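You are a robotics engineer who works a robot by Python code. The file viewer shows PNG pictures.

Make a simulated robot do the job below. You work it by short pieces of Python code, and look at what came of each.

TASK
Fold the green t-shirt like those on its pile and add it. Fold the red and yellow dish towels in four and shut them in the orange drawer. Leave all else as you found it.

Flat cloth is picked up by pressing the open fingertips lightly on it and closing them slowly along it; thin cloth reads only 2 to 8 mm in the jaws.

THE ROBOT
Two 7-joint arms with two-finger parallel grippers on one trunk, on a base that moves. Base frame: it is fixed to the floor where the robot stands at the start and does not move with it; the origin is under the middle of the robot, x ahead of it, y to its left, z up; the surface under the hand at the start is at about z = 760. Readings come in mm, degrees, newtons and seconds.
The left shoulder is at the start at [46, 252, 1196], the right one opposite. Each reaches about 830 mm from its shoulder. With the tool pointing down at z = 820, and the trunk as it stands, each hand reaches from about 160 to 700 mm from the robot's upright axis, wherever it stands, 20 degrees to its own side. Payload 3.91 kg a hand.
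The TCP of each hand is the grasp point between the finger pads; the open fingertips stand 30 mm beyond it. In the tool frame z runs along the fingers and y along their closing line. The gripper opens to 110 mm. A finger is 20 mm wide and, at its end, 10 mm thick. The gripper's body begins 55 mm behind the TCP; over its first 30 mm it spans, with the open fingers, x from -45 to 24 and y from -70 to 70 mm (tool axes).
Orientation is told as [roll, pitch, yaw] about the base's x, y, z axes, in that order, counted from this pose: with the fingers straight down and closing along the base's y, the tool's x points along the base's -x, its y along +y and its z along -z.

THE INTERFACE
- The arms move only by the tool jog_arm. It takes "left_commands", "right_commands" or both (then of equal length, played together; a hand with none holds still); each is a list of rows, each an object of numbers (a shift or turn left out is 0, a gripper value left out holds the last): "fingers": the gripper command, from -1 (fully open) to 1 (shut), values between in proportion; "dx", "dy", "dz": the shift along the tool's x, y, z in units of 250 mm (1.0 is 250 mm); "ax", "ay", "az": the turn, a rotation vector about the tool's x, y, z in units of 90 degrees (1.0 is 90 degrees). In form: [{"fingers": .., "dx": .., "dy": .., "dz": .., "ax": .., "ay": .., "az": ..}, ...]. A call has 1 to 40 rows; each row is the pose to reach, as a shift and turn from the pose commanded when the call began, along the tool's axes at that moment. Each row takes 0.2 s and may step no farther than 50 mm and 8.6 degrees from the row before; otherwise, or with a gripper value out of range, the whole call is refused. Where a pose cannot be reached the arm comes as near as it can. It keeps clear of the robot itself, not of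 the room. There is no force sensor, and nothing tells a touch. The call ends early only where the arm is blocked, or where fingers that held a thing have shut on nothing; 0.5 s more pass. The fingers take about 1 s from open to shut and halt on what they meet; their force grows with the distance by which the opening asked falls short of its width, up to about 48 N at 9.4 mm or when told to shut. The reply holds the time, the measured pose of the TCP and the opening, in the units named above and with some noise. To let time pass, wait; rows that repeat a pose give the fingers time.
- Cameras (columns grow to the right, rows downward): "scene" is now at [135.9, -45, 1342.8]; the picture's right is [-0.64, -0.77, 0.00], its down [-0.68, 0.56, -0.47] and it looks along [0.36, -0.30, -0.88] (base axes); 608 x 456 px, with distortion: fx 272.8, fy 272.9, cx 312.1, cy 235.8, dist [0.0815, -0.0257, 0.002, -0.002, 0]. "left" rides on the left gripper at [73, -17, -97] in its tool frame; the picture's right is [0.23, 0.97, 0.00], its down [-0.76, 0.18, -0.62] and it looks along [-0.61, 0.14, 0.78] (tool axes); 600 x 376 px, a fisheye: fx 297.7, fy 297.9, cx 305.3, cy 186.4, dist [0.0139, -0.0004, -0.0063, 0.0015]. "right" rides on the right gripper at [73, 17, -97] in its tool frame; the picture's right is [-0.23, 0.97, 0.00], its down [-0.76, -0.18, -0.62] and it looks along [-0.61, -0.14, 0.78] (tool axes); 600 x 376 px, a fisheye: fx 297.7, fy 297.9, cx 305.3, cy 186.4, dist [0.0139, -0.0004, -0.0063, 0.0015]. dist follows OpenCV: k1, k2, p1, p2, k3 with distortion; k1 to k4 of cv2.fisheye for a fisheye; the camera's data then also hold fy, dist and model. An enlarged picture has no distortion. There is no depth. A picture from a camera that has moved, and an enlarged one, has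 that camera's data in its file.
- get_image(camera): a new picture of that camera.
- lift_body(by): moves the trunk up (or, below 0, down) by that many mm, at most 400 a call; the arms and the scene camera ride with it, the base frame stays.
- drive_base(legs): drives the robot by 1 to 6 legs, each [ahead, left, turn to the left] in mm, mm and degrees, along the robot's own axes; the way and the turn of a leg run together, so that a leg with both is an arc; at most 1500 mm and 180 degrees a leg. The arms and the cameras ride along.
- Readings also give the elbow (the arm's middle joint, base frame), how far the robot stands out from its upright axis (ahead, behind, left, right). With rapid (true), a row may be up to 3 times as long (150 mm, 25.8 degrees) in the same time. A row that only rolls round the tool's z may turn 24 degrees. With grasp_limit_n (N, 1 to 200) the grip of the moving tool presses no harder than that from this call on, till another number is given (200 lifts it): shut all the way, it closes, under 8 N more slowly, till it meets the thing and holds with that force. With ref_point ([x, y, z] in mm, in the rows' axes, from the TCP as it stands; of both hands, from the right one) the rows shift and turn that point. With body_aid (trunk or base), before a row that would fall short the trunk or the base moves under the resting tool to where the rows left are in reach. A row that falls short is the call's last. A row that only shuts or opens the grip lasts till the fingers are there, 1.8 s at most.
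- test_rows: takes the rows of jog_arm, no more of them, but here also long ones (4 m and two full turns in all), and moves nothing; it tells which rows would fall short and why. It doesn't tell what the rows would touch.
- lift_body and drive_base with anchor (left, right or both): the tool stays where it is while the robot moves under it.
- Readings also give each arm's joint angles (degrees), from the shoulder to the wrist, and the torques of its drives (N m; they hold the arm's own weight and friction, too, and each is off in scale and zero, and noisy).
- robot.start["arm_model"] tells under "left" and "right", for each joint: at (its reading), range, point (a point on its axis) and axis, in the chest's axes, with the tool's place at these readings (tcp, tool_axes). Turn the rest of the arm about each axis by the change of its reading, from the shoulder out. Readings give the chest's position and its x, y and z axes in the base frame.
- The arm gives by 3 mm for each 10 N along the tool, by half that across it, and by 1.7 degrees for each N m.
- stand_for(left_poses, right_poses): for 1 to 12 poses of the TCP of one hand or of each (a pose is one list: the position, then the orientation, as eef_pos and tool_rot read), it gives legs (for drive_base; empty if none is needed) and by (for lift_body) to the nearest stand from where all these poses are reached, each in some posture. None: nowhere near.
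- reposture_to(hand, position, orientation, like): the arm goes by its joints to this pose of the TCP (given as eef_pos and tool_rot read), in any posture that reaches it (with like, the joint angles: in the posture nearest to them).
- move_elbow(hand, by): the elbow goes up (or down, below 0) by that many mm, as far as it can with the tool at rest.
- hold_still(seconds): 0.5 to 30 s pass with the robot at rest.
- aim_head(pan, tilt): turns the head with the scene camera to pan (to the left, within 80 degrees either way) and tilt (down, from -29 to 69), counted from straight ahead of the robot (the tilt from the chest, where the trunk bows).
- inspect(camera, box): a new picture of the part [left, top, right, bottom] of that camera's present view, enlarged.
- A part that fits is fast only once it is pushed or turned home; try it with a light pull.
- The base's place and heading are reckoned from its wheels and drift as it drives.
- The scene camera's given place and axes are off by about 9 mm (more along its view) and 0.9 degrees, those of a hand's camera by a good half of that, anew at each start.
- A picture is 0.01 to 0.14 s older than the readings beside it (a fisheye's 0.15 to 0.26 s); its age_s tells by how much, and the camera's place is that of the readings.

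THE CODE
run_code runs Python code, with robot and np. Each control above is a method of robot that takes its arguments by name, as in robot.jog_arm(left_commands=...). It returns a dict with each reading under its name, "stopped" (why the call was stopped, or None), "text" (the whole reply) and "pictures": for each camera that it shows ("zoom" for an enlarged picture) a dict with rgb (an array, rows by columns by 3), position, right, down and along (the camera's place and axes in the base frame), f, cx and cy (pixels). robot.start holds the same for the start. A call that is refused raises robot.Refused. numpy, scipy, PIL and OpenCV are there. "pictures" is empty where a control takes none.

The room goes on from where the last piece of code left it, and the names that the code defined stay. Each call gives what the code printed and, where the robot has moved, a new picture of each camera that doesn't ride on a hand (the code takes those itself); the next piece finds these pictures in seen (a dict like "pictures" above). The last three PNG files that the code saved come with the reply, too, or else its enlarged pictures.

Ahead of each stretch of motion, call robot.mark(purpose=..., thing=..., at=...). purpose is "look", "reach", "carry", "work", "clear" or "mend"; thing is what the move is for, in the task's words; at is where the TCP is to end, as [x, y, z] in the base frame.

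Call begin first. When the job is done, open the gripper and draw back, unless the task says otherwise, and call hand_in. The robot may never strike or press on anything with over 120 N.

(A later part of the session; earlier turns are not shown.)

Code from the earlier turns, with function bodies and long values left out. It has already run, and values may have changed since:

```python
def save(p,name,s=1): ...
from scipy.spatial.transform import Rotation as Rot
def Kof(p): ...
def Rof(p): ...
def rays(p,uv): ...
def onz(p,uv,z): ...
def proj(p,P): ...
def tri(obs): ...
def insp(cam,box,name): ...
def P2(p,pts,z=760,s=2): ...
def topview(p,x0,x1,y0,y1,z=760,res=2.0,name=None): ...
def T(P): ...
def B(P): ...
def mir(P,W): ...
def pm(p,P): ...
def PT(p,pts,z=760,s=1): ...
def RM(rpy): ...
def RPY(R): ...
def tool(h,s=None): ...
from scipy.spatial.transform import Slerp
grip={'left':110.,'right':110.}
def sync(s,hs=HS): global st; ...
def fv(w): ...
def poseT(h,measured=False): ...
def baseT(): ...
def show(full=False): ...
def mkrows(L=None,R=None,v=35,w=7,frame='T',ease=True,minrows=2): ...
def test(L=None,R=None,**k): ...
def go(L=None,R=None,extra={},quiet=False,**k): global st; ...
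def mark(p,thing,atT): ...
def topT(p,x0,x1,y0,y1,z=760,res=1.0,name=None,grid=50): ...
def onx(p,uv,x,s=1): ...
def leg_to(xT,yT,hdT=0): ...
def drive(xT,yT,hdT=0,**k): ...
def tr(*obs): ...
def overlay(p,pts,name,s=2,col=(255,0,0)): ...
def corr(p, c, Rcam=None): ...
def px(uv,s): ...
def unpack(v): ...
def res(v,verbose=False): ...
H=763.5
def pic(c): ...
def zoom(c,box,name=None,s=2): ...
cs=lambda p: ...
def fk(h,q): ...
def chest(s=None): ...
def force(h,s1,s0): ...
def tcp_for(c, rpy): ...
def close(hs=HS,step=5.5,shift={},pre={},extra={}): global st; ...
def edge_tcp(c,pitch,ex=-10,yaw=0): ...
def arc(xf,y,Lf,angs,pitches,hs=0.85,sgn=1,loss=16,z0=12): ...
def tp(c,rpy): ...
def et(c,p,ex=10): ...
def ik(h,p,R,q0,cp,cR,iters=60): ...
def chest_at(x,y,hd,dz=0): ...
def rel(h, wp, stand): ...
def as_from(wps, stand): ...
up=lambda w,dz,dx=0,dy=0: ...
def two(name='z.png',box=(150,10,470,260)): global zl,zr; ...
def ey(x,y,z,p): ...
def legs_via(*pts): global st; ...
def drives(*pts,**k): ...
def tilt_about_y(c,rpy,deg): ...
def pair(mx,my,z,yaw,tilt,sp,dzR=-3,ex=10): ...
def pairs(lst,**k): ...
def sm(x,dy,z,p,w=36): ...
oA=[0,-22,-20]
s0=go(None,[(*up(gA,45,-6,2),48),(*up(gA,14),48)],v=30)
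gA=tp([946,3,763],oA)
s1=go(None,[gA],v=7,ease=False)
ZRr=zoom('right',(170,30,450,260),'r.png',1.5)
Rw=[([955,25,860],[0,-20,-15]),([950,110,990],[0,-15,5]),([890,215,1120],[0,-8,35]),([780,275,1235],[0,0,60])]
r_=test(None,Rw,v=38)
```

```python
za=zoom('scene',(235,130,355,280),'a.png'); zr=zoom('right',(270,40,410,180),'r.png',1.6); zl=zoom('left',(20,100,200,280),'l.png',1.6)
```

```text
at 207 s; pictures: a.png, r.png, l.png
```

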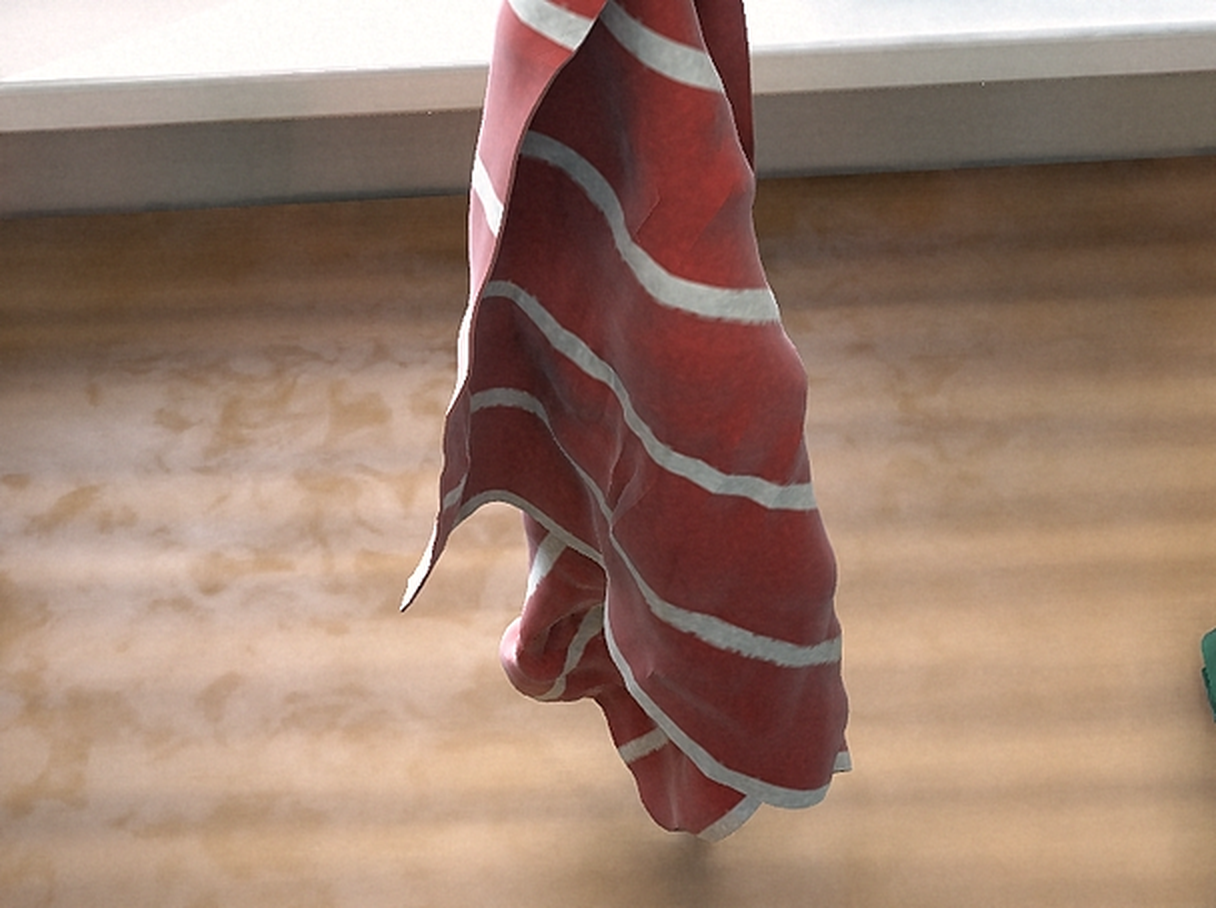

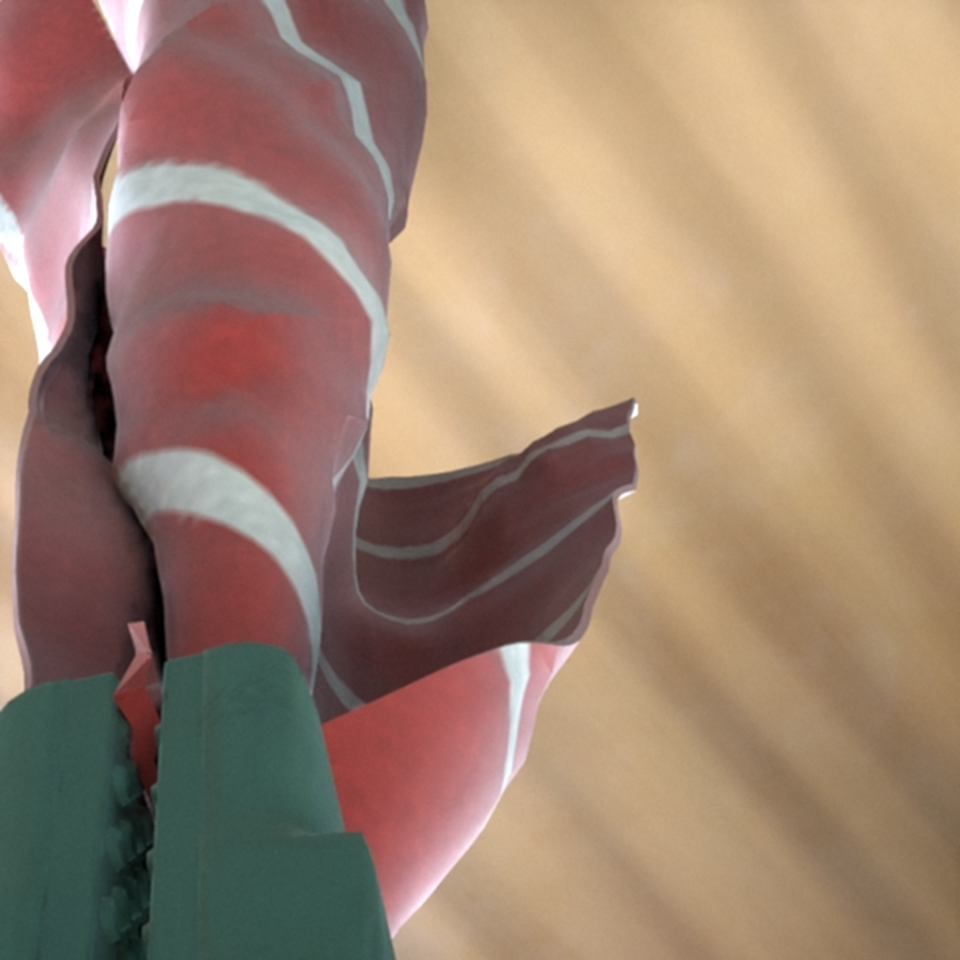

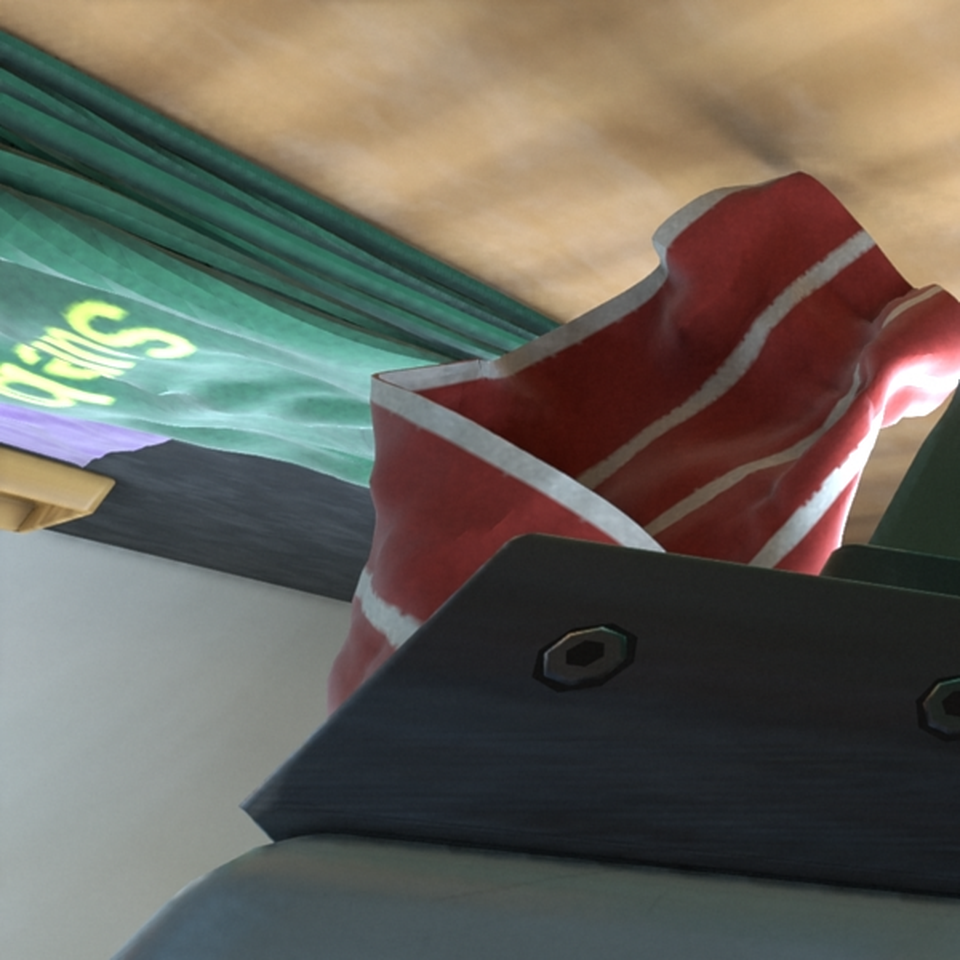

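```python
for nm,a_,b_ in [('B',(402,610),(634,400)),('s5',(441,505),(629,430)),('s4',(457,385),(625,494)),('s3',(497,232),(590,595)),('border1',(457,522),(525,452)),('border2',(497,492),(385,483))]:
    print(nm,tr((za,a_,2),(zr,b_,1.6)))
print('C',tr((za,(700,838),2),(zl,(800,172),1.6)))
```

```text
B (array([754. , 373.6, 965.8]), [0.3, 0.3])
s5 (array([ 753.4,  356.3, 1014.6]), [1.3, 1.3])
s4 (array([ 755.9,  346.1, 1058.4]), [0.9, 0.9])
s3 (array([ 761.7,  332.3, 1104. ]), [2.4, 2.4])
border1 (array([773.4, 357.2, 984.1]), [2.8, 2.8])
border2 (array([801.1, 348.4, 965.6]), [4.1, 4.1])
C (array([786.2, 282.5, 757.3]), [3.1, 3.1])
at 207 s; pictures: none, as the robot has not moved
```

```python
def unit(v): v=np.array(v,float); return v/np.linalg.norm(v)
def frame(zdir,xdir):
    z_=unit(zdir); x_=unit(np.array(xdir,float)-z_*(np.array(xdir,float)@z_)); return np.c_[x_,np.cross(z_,x_),z_]
Bc=np.array([754,373.6,966]); u=unit([0,-0.33,0.94]); v=unit([0.88,-0.47,-0.08])
RB=frame(v,-u); print(RPY(RB),RB)
gB=Bc-RB[:,0]*14-RB[:,2]*3
pre=gB-RB[:,2]*62
mid=Slerp([0,1],Rot.from_matrix([RM([0,-25,-35]),RB]))(0.6).as_matrix()
Lw=[([680,480,975],mid,50),(pre,RB,50)]
r_=test(Lw+[(gB,RB)],None,v=35)
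if 'every row' in r_['text']:
    mark('reach','the red dish towel',gB)
    go(Lw,None,v=35); show(True)
    zl=zoom('left',(180,60,440,300),'l.png',1.6); za=zoom('scene',(180,130,355,300),'a.png')
```

```text
[  74.7  -72.4 -103.5] [[ 0.1  0.5  0.9]
 [ 0.3  0.8 -0.5]
 [-1.   0.3 -0.1]]
13 rows: left hand would fall short: row 4, 5, 6, 7, 8, 9, 10, 11 (row 4: joint 4 at its end (1 is at the shoulder); short by 9.0 mm and 3.0 degrees; another posture of the arm reaches the last pose; with body_aid the robot looks for a place from which the rows are in reach)
at 207 s; pictures: scene
```

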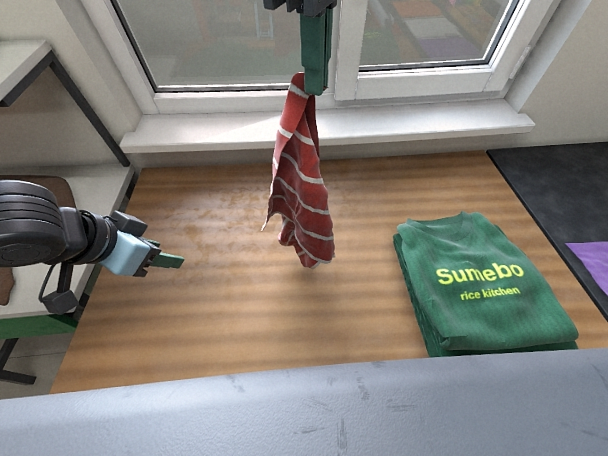

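```python
v=unit([0.80,-0.60,-0.05]); RB=frame(v,-u); gB=Bc-RB[:,0]*14-RB[:,2]*3; pre=gB-RB[:,2]*52
mid=Slerp([0,1],Rot.from_matrix([RM([0,-25,-35]),RB]))(0.6).as_matrix()
Lw=[([722,485,950],mid,50),(pre,RB,50)]
r_=test(Lw+[(gB,RB)],None,v=35)
if 'every row' in r_['text']:
    mark('reach','the red dish towel',gB)
    go(Lw,None,v=35); show(True)
    zl=zoom('left',(180,60,440,300),'l.png',1.6); za=zoom('scene',(180,130,355,300),'a.png')
```

```text
13 rows: every row is in reach
l T [708.3 404.  982.4] [  79.3  -74.1 -116.5] err [-0.1  0.9  0.2] w 50.6 elb [ 521.3  814.2 1070. ]
r T [ 781.1  275.2 1234.3] [-0.2  0.  59.8] err [ 1.1  0.2 -0.7] w 2.2 elb [ 633.5   14.4 1349. ]
base (array([293.9, 309.9]), np.float64(-0.10000000000000142)) chest [ 323.4  308.8 1201.1] clock 210.1 stopped None
l T [708.3 404.  982.4] [  79.3  -74.1 -116.5] err [-0.1  0.9  0.2] w 50.6 elb [ 521.3  814.2 1070. ]
   q [76.7, 54.7, -100.8, 135.9, -46.9, -50.9, 85.9] tau [10.4, 2.89, 8.1, 4.73, -0.75, -0.13, 0.12]
r T [ 781.1  275.2 1234.3] [-0.2  0.  59.8] err [ 1.1  0.2 -0.7] w 2.2 elb [ 633.5   14.4 1349. ]
   q [138.3, 12.2, -90.4, 75.7, 115.3, -101.7, 6.1] tau [16.88, 1.41, 7.02, -2.45, -0.17, 0.08, 0.05]
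base (array([293.9, 309.9]), np.float64(-0.10000000000000142)) chest [ 323.4  308.8 1201.1] clock 210.1 stopped None
at 210 s; pictures: scene, l.png, a.png
```

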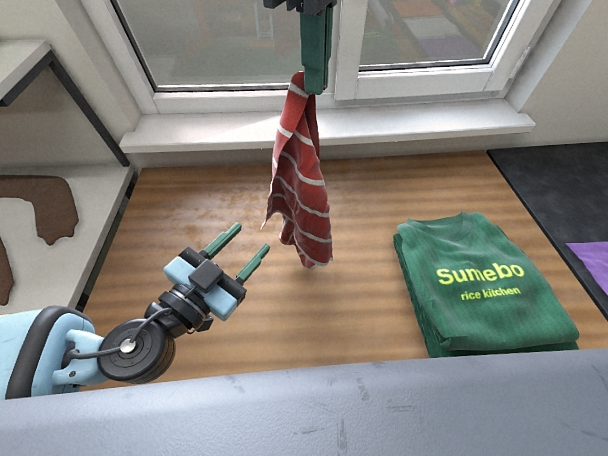

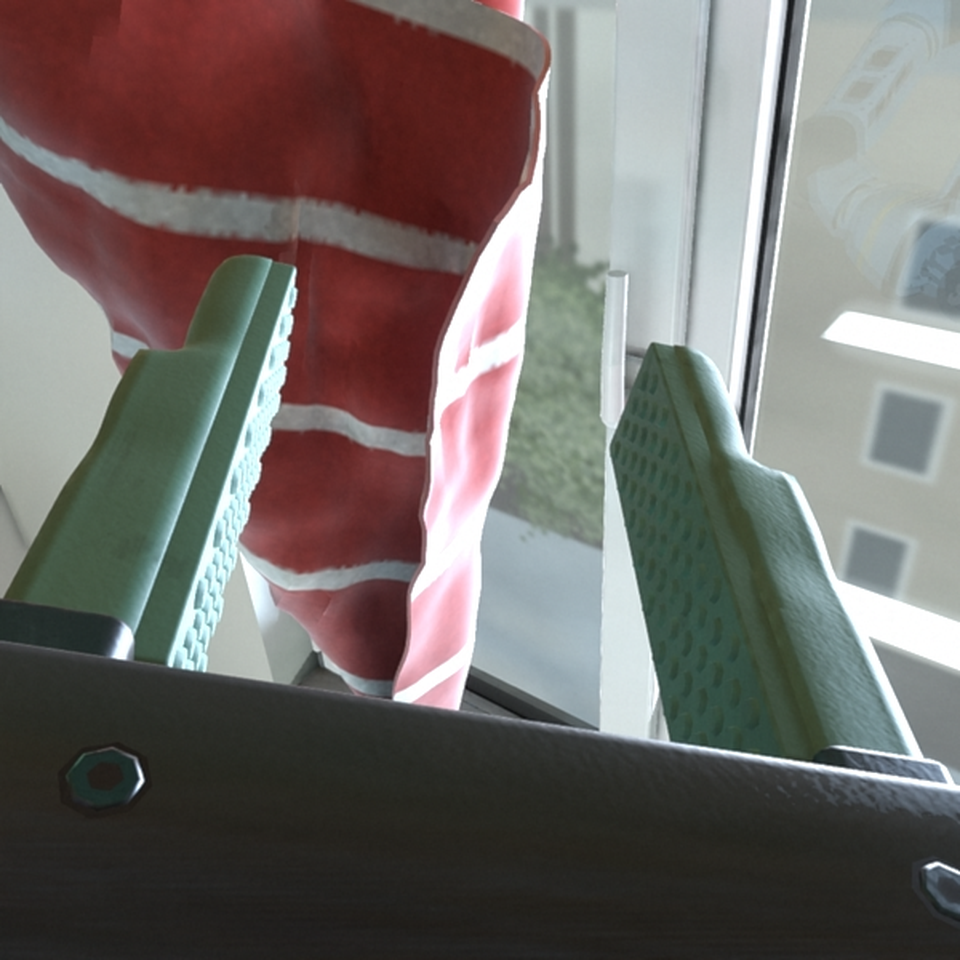

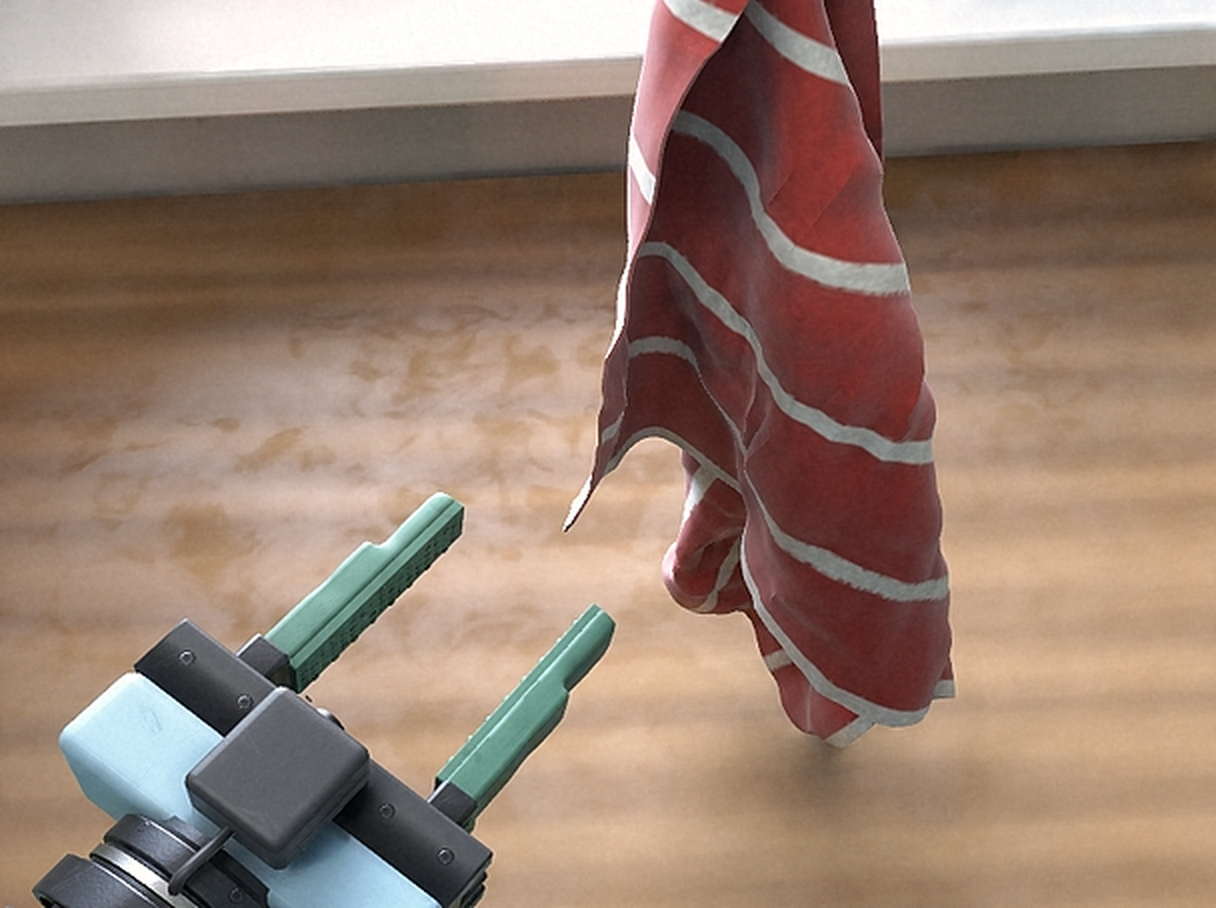

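```python
Bn,e=tr((za,(566,530),2),(zl,(548,52),1.6)); print(Bn,e, RB.T@(Bn-gB))
if np.linalg.norm(Bn-Bc)<15:
    gB=(Bn+Bc)/2-RB[:,0]*14-RB[:,2]*3
    go([(gB,RB,46)],None,v=20)
    zl=zoom('left',(180,60,440,300),'l.png',1.3)
    mark('work','the red dish towel',gB)
    st=robot.jog_arm(left_commands=[dict(fingers=1.0)]); grip['left']=0.; show()
    zl=zoom('left',(180,60,440,300),'l2.png',1.3); za=zoom('scene',(180,130,355,300),'a.png',1.5)
```

```text
[772.6 377.5 945.4] [0.5, 0.5] [37.   8.5 16.5]
at 210 s; pictures: none, as the robot has not moved
```

```python
Bn,e=tr((za,(566,530),2),(zl,(529,183),1.6)); print(Bn,e, RB.T@(Bn-gB))
if np.linalg.norm(Bn-Bc)<15:
    gB=(Bn+Bc)/2-RB[:,0]*14-RB[:,2]*3
    go([(gB,RB,46)],None,v=20)
    zl=zoom('left',(180,60,440,300),'l.png',1.3)
    mark('work','the red dish towel',gB)
    st=robot.jog_arm(left_commands=[dict(fingers=1.0)]); grip['left']=0.; show()
    zl=zoom('left',(180,60,440,300),'l2.png',1.3); za=zoom('scene',(180,130,355,300),'a.png',1.5)
```

```text
[762.4 377.3 961.7] [2.5, 2.5] [20.   6.6  7.6]
l T [754.  374.7 977.1] [  79.3  -74.  -116.5] err [-0.1  0.8 -0.4] w 47.5 elb [ 554.5  783.8 1063.9]
r T [ 781.1  275.2 1234.1] [-0.2  0.  59.8] err [ 1.1  0.2 -0.9] w 2.2 elb [ 633.7   14.5 1350. ]
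base (array([293.8, 309.9]), np.float64(-0.10000000000000142)) chest [ 323.2  308.8 1201.5] clock 211.6 stopped None
l T [754.2 374.7 976.9] [  79.9  -74.4 -117.1] err [ 0.2  0.8 -0.6] w 1.9 elb [ 553.6  783.1 1062.9]
r T [ 781.2  275.1 1234.2] [-0.2  0.  59.8] err [ 1.2  0.1 -0.8] w 2.2 elb [ 633.7   14.5 1350. ]
base (array([293.9, 309.9]), np.float64(-0.10000000000000142)) chest [ 323.2  308.8 1201.5] clock 212.3 stopped None
at 213 s; pictures: scene, l.png, l2.png, a.png
```

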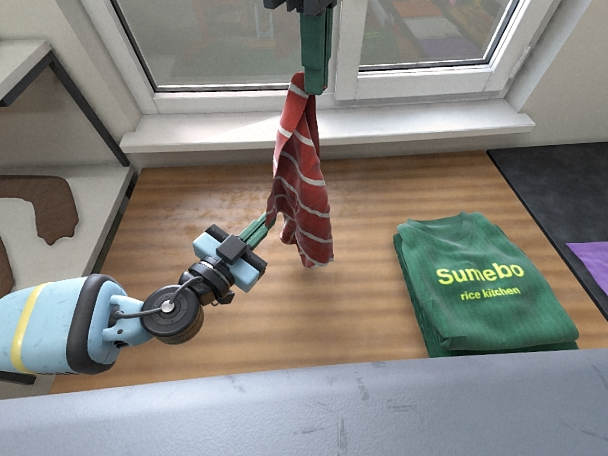

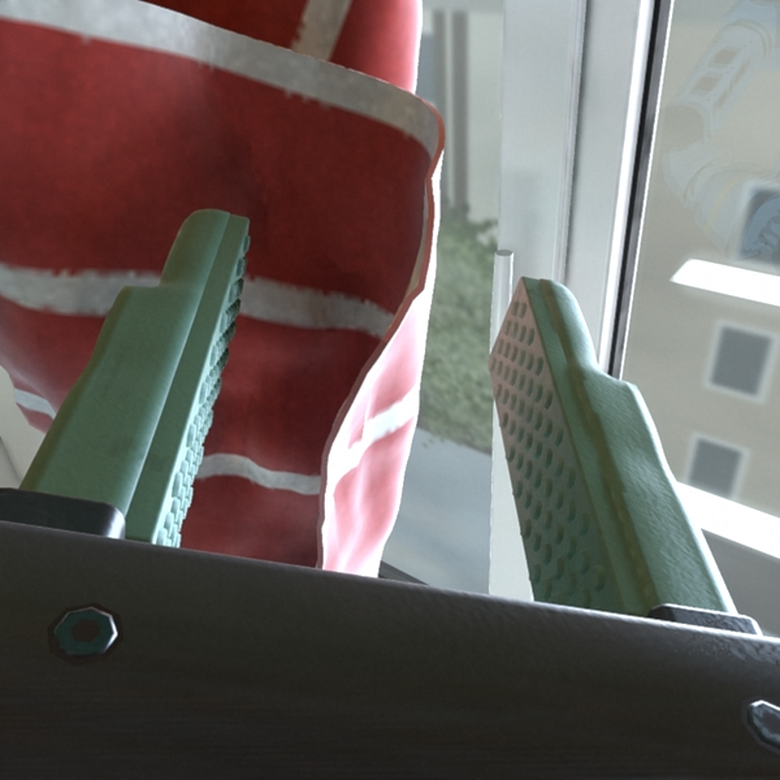

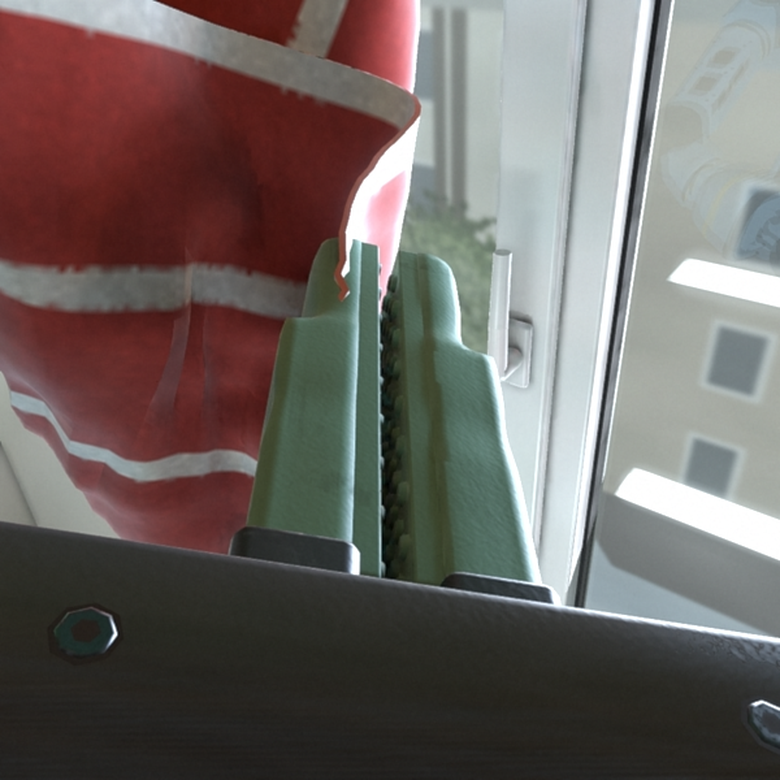

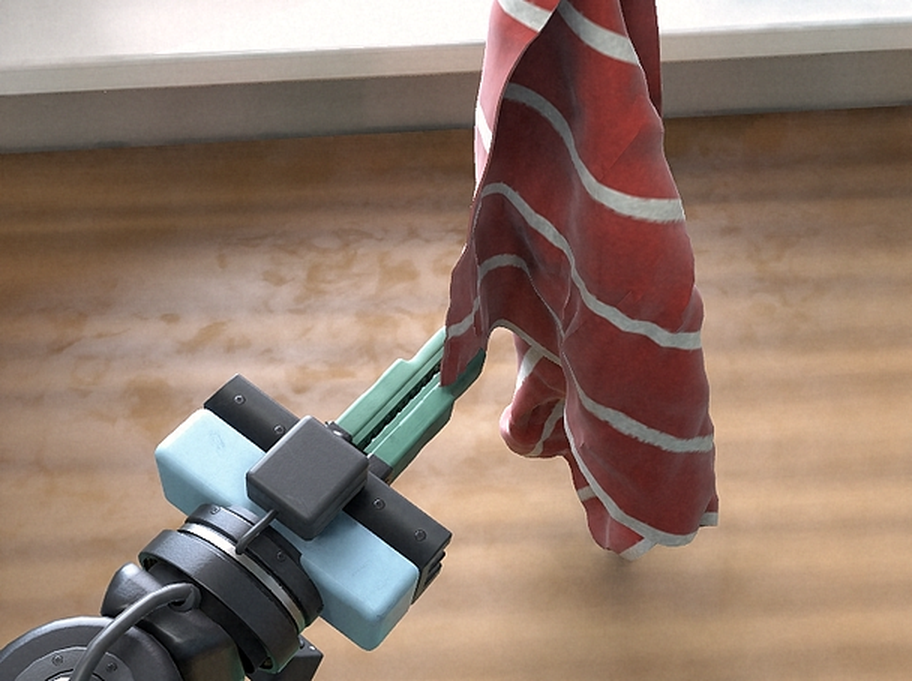

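```python
RLf=RM([0,-12,-90]); mid=Slerp([0,1],Rot.from_matrix([RB,RLf]))(0.5).as_matrix()
Lw=[([762,432,1075],mid),([770,447,1200],RLf)]
Rw=[([776,240,1220],[0,0,75]),([770,198,1200],[0,0,90])]
r_=test(Lw,Rw,v=32)
if 'every row' in r_['text']:
    mark('work','the red dish towel',Lw[-1][0])
    go(Lw,Rw,v=32); show(True); robot.hold_still(seconds=0.5)
    save(pic('scene'),'a.png',2); two(box=(150,0,450,250))
```

```text
14 rows: every row is in reach
l T [ 769.7  448.3 1200.2] [  0.2 -12.2 -90. ] err [-0.3  1.3  0.2] w 1.9 elb [ 571.7  724.8 1375. ]
r T [ 771.1  198.5 1199.4] [ 0.   0.  89.9] err [ 1.1  0.5 -0.6] w 2.2 elb [ 627.7  -64.7 1315.1]
base (array([293.8, 309.9]), np.float64(-0.10000000000000142)) chest [ 323.1  308.7 1201.5] clock 216.7 stopped None
l T [ 769.7  448.3 1200.2] [  0.2 -12.2 -90. ] err [-0.3  1.3  0.2] w 1.9 elb [ 571.7  724.8 1375. ]
   q [151.0, 34.4, -113.2, 96.2, 129.5, -79.0, -35.9] tau [15.85, -1.58, 9.61, -2.04, -0.03, 0.13, 0.07]
r T [ 771.1  198.5 1199.4] [ 0.   0.  89.9] err [ 1.1  0.5 -0.6] w 2.2 elb [ 627.7  -64.7 1315.1]
   q [132.8, 26.2, -87.4, 90.6, 110.7, -101.9, -23.1] tau [16.75, -0.82, 7.47, -2.06, -0.2, 0.05, 0.08]
base (array([293.8, 309.9]), np.float64(-0.10000000000000142)) chest [ 323.1  308.7 1201.5] clock 216.7 stopped None
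at 219 s; pictures: scene, a.png, z.png
```

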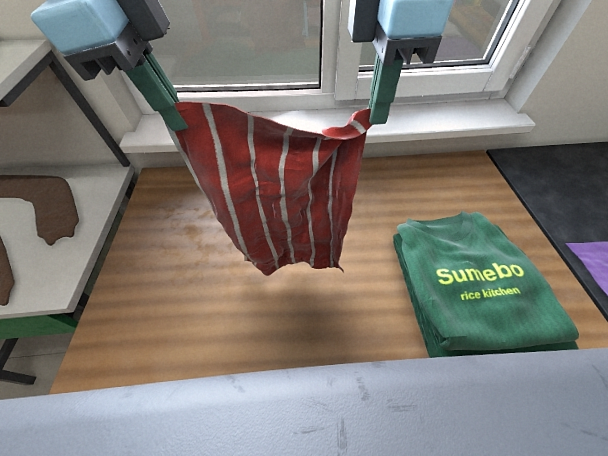

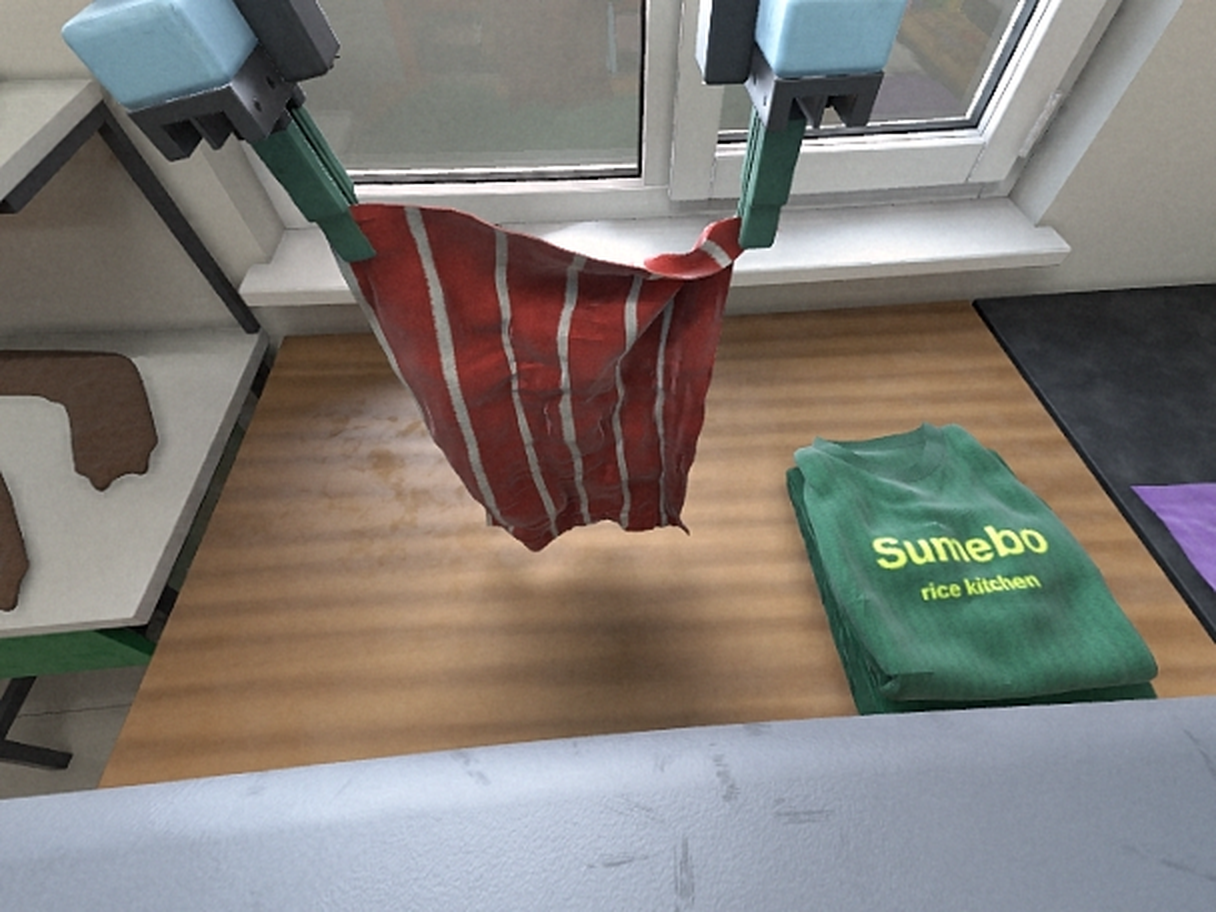

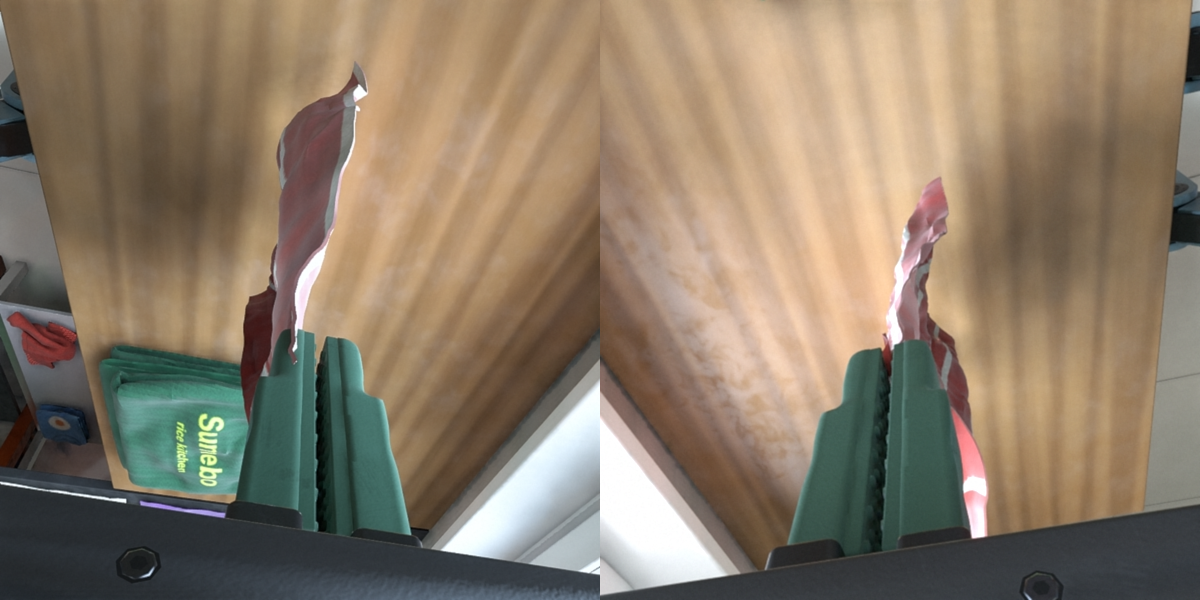

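```python
za=zoom('scene',(230,225,370,290),'a.png'); zb=zoom('scene',(290,90,410,180),'b.png',1.5); two(box=(200,0,400,200))
```

```text
at 219 s; pictures: a.png, b.png, z.png
```

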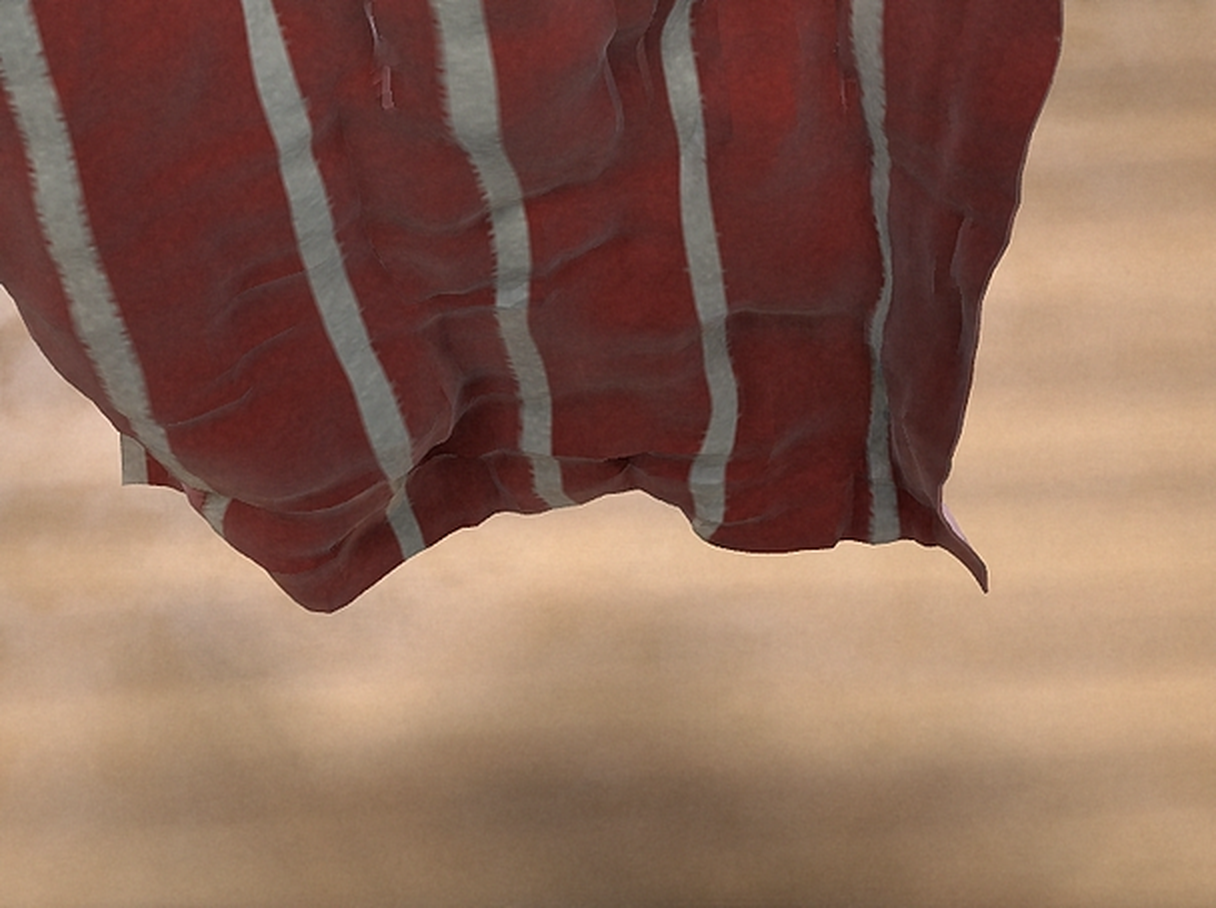

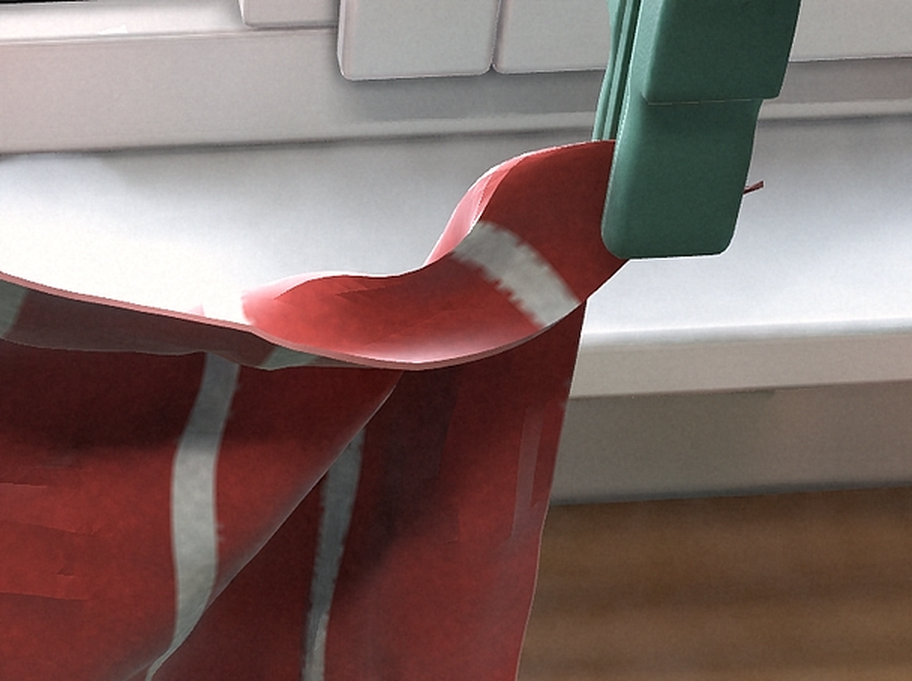

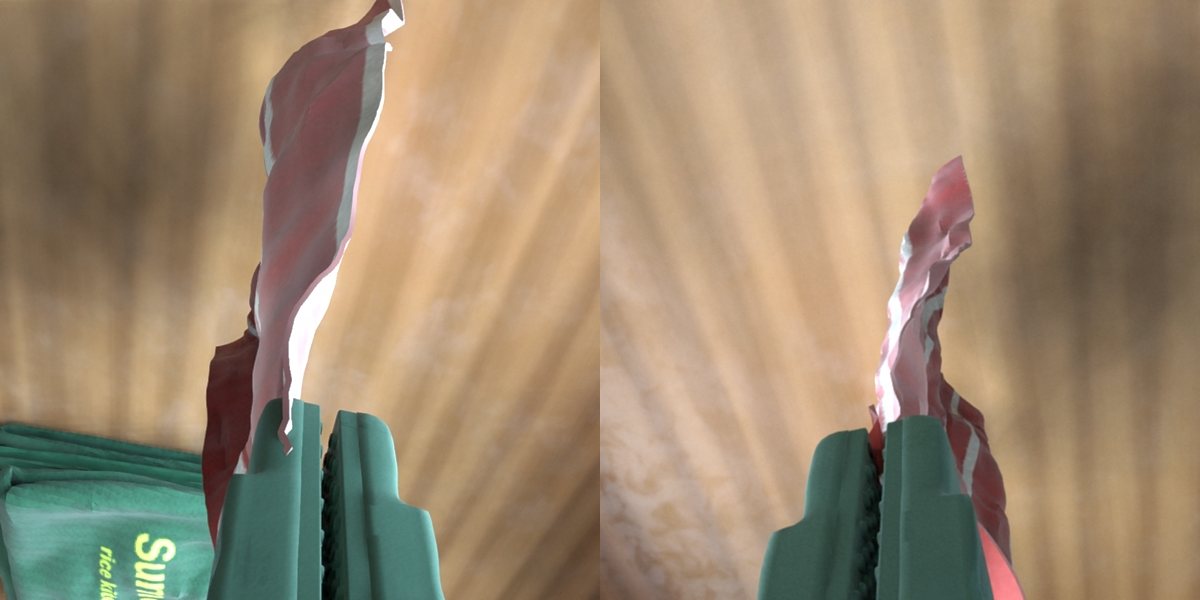

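```python
print('D',tr((za,(987,592),2),(zr,(361,156),1)),'C?',tr((za,(123,484),2),(zl,(389,45),1)))
def rollx(yaw,pitch,deg): return Rot.from_euler('y',deg,degrees=True).as_matrix()@RM([0,pitch,yaw])
def tw(x,z,dl,dr,yc=322,sp=258,pl=-12,pr=0):
    # fingertip middles at (x, z); dl, dr: lean about y, above 0 the fingers point toward the robot
    Rl=rollx(-90,pl,dl);Rr=rollx(90,pr,dr)
    return (np.array([x,yc+sp/2,z])-Rl[:,2]*30,Rl),(np.array([x,yc-sp/2,z])-Rr[:,2]*30,Rr)
lst=[tw(690,1175,0,5),tw(600,1168,0,10),tw(590,1125,0,10),tw(680,1050,5,10),tw(790,950,5,5),tw(900,850,0,0)]
test([x[0] for x in lst],[x[1] for x in lst],v=35)
```

```text
D (array([738.6, 209.7, 805.6]), [1.6, 1.6]) C? (array([791.6, 426.3, 819.8]), [13.7, 13.7])
20 rows: every row is in reach
at 219 s; pictures: scene
```

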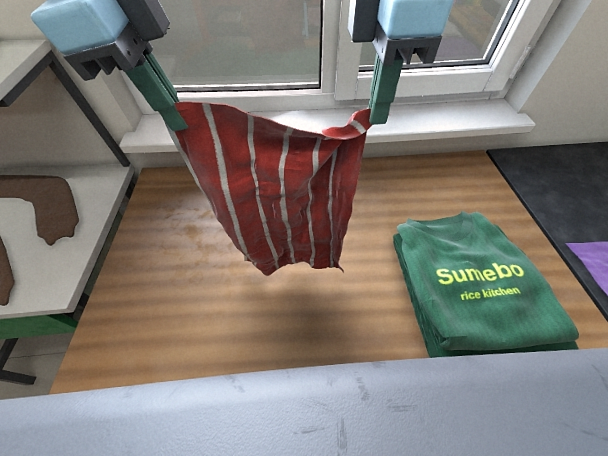

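```python
lst=[tw(660,1160,5,8),tw(570,1150,10,12),tw(590,1112,10,12),tw(670,1085,8,12),tw(790,990,5,8),tw(905,880,0,0)]
Lw=[x[0] for x in lst];Rw=[x[1] for x in lst]
r_=test(Lw,Rw,v=32)
if 'every row' in r_['text']:
    mark('work','the red dish towel',Lw[-1][0])
    go(Lw,Rw,v=32); Sp=pic('scene'); topT(Sp,540,1000,100,560,H+1,res=0.5,name='t.png'); two(box=(100,0,500,250))
```

```text
22 rows: every row is in reach
l T [905.4 457.3 908.9] [ -0.1 -12.2 -90.1] err [ 0.4  0.1 -0.4] w 1.9 elb [ 660.6  662.1 1185.1]
r T [905.6 193.6 909.2] [ 0.2  0.2 89.9] err [ 0.6  0.6 -0.8] w 2.2 elb [ 669.3    6.7 1162. ]
base (array([293.8, 309.9]), np.float64(-0.10000000000000142)) chest [ 323.   308.6 1201.4] clock 223.5 stopped None
at 224 s; pictures: scene, t.png, z.png
```

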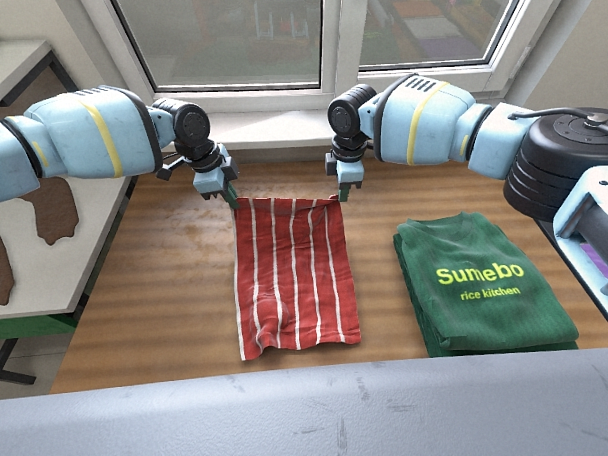

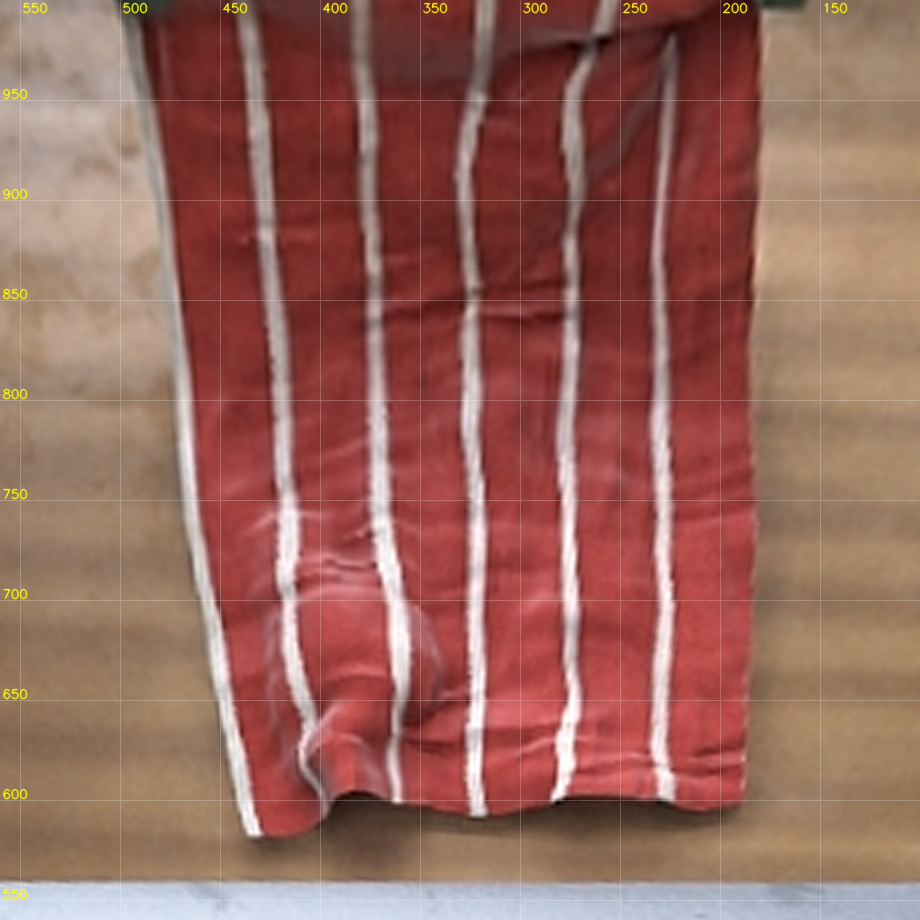

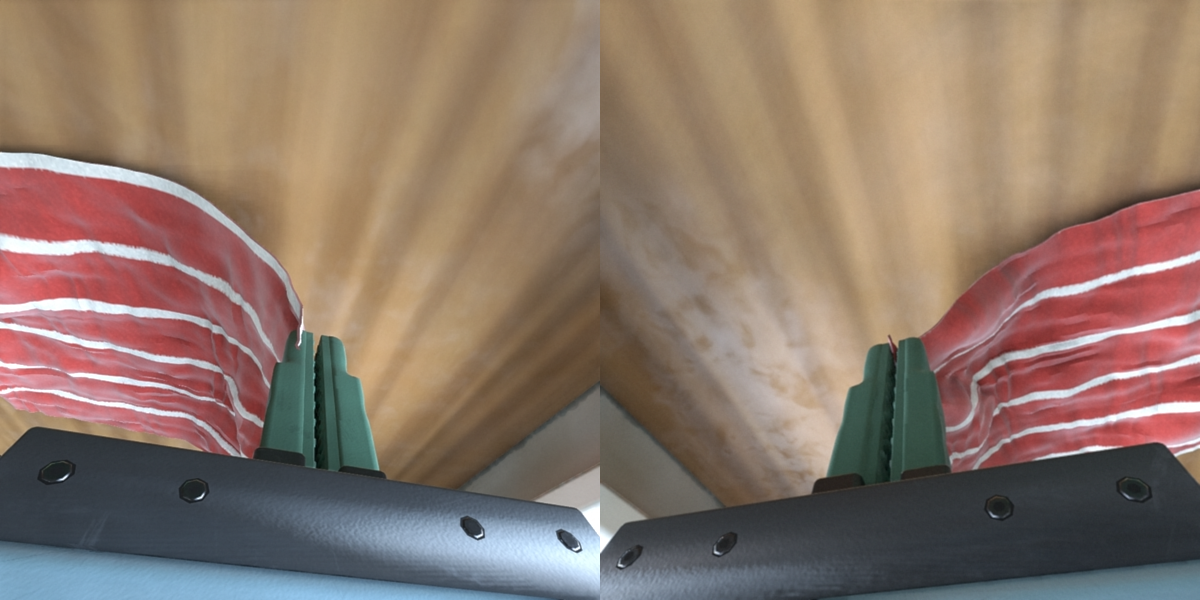

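```python
def fl(x,y,z,d,p=-12): R=rollx(-90,p,d); return (np.array([x,y,z],float)-R[:,2]*30,R)
def fr(x,y,z,d,p=0): R=rollx(90,p,d); return (np.array([x,y,z],float)-R[:,2]*30,R)
Lw=[fl(850,451,915,0),fl(785,445,932,0),fl(700,420,868,-6),fl(640,392,808,-16),fl(622,390,774,-28),fl(620,420,771,-34),fl(617,452,772,-40)]
Rw=[fr(850,193,915,8),fr(785,193,935,15),fr(695,193,872,25),fr(632,193,812,34),fr(603,193,776,40),fr(599,192,769,42),fr(598,191,769,42)]
r_=test(Lw,Rw,v=26)
if 'every row' in r_['text']:
    go(Lw,Rw,v=26); Sp=pic('scene'); topT(Sp,540,900,100,560,H+3,res=0.5,name='t.png'); two(box=(120,0,480,300))
```

```text
19 rows: every row is in reach
l T [598.2 458.9 794.4] [ 40.5  -9.2 -97.7] err [ 0.   0.6 -0.1] w 1.9 elb [ 563.4  770.2 1057.1]
r T [618.4 191.6 790.9] [42.   0.1 90. ] err [ 0.3  0.6 -0.4] w 2.2 elb [ 629.9  -57.5 1073. ]
base (array([293.8, 309.9]), np.float64(-0.10000000000000142)) chest [ 323.1  308.6 1201.5] clock 227.8 stopped None
at 228 s; pictures: scene, t.png, z.png
```

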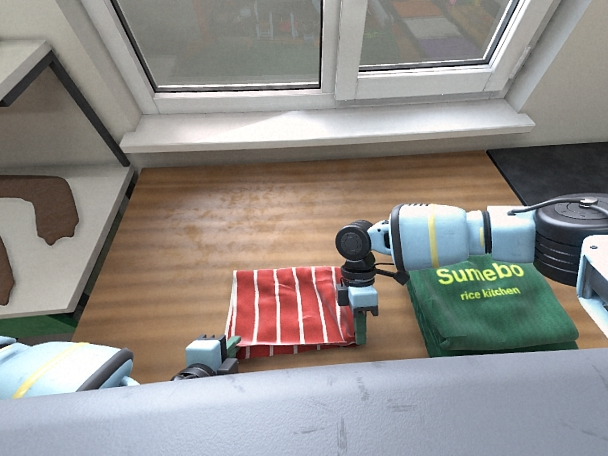

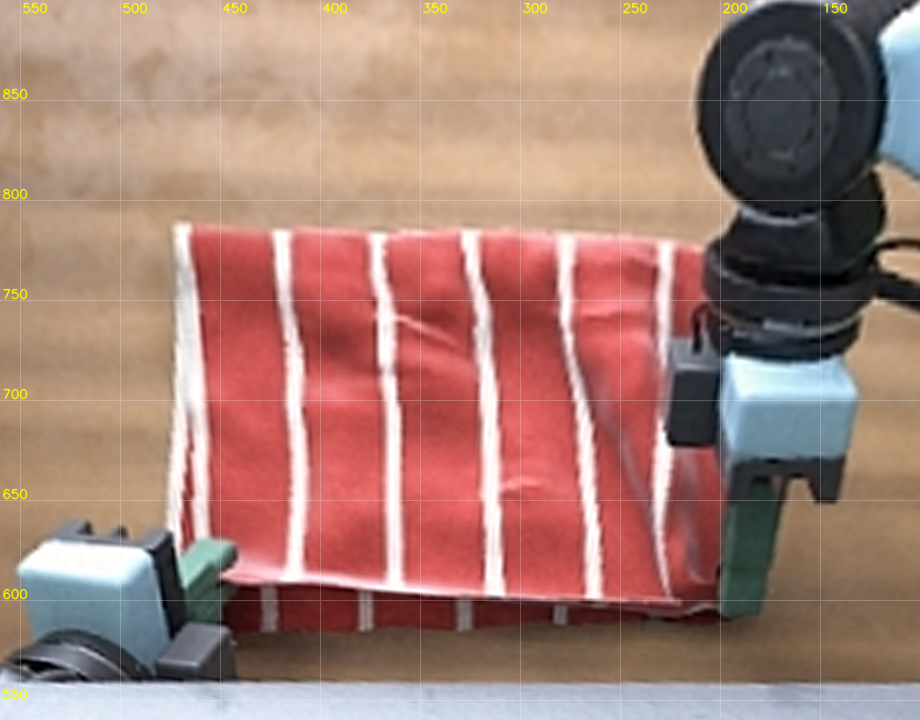

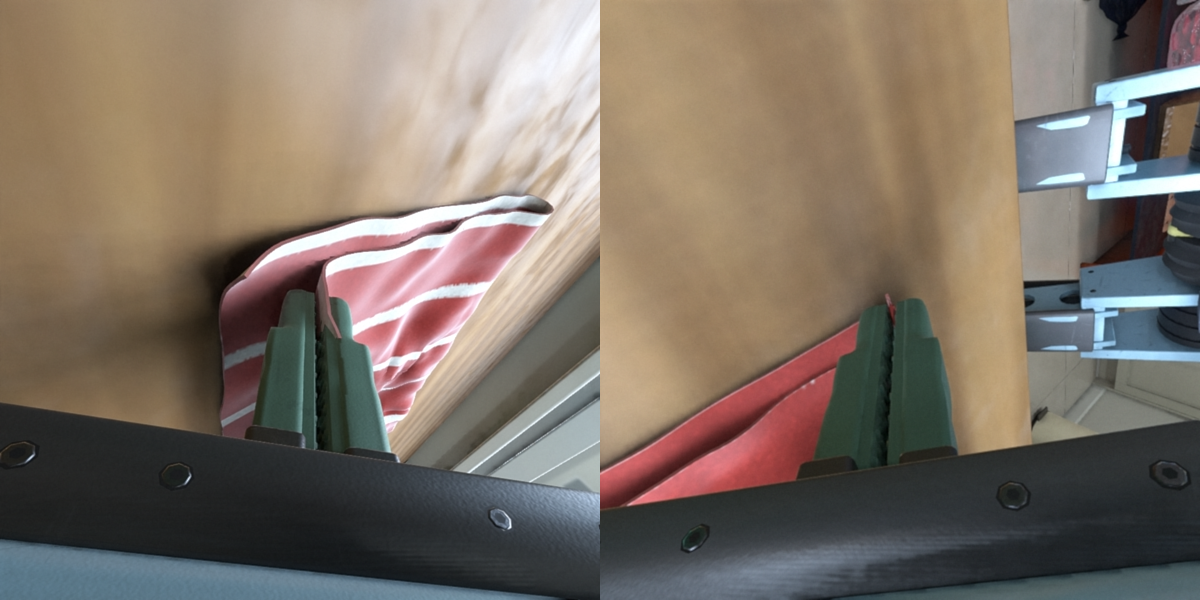

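```python
Lw=[(*fl(610,460,773,-40),0),(*fl(609,462,782,-40),20),(*fl(598,490,792,-36),24),(*fl(610,505,850,-15),36)]
Rw=[(*fr(594,190,770,42),0),(*fr(594,188,779,42),20),(*fr(596,158,788,40),24),(*fr(615,160,850,15),36)]
r_=test(Lw,Rw,v=20)
if 'every row' in r_['text']:
    mark('clear','the red dish towel',Lw[-1][0])
    go(Lw,Rw,v=20); za=zoom('scene',(205,250,385,375),'a.png'); topT(za,540,840,140,520,H+3,res=0.4,name='t.png'); two(box=(120,0,480,300))
```

```text
8 rows: left hand would fall short: row 5, 6, 7, 8 (row 5: joint 4 at its end (1 is at the shoulder); short by 8.0 mm and 3.0 degrees; the last pose is in reach with the trunk moved by 50.0 mm; with body_aid the robot looks for a place from which the rows are in reach)
at 228 s; pictures: scene
```

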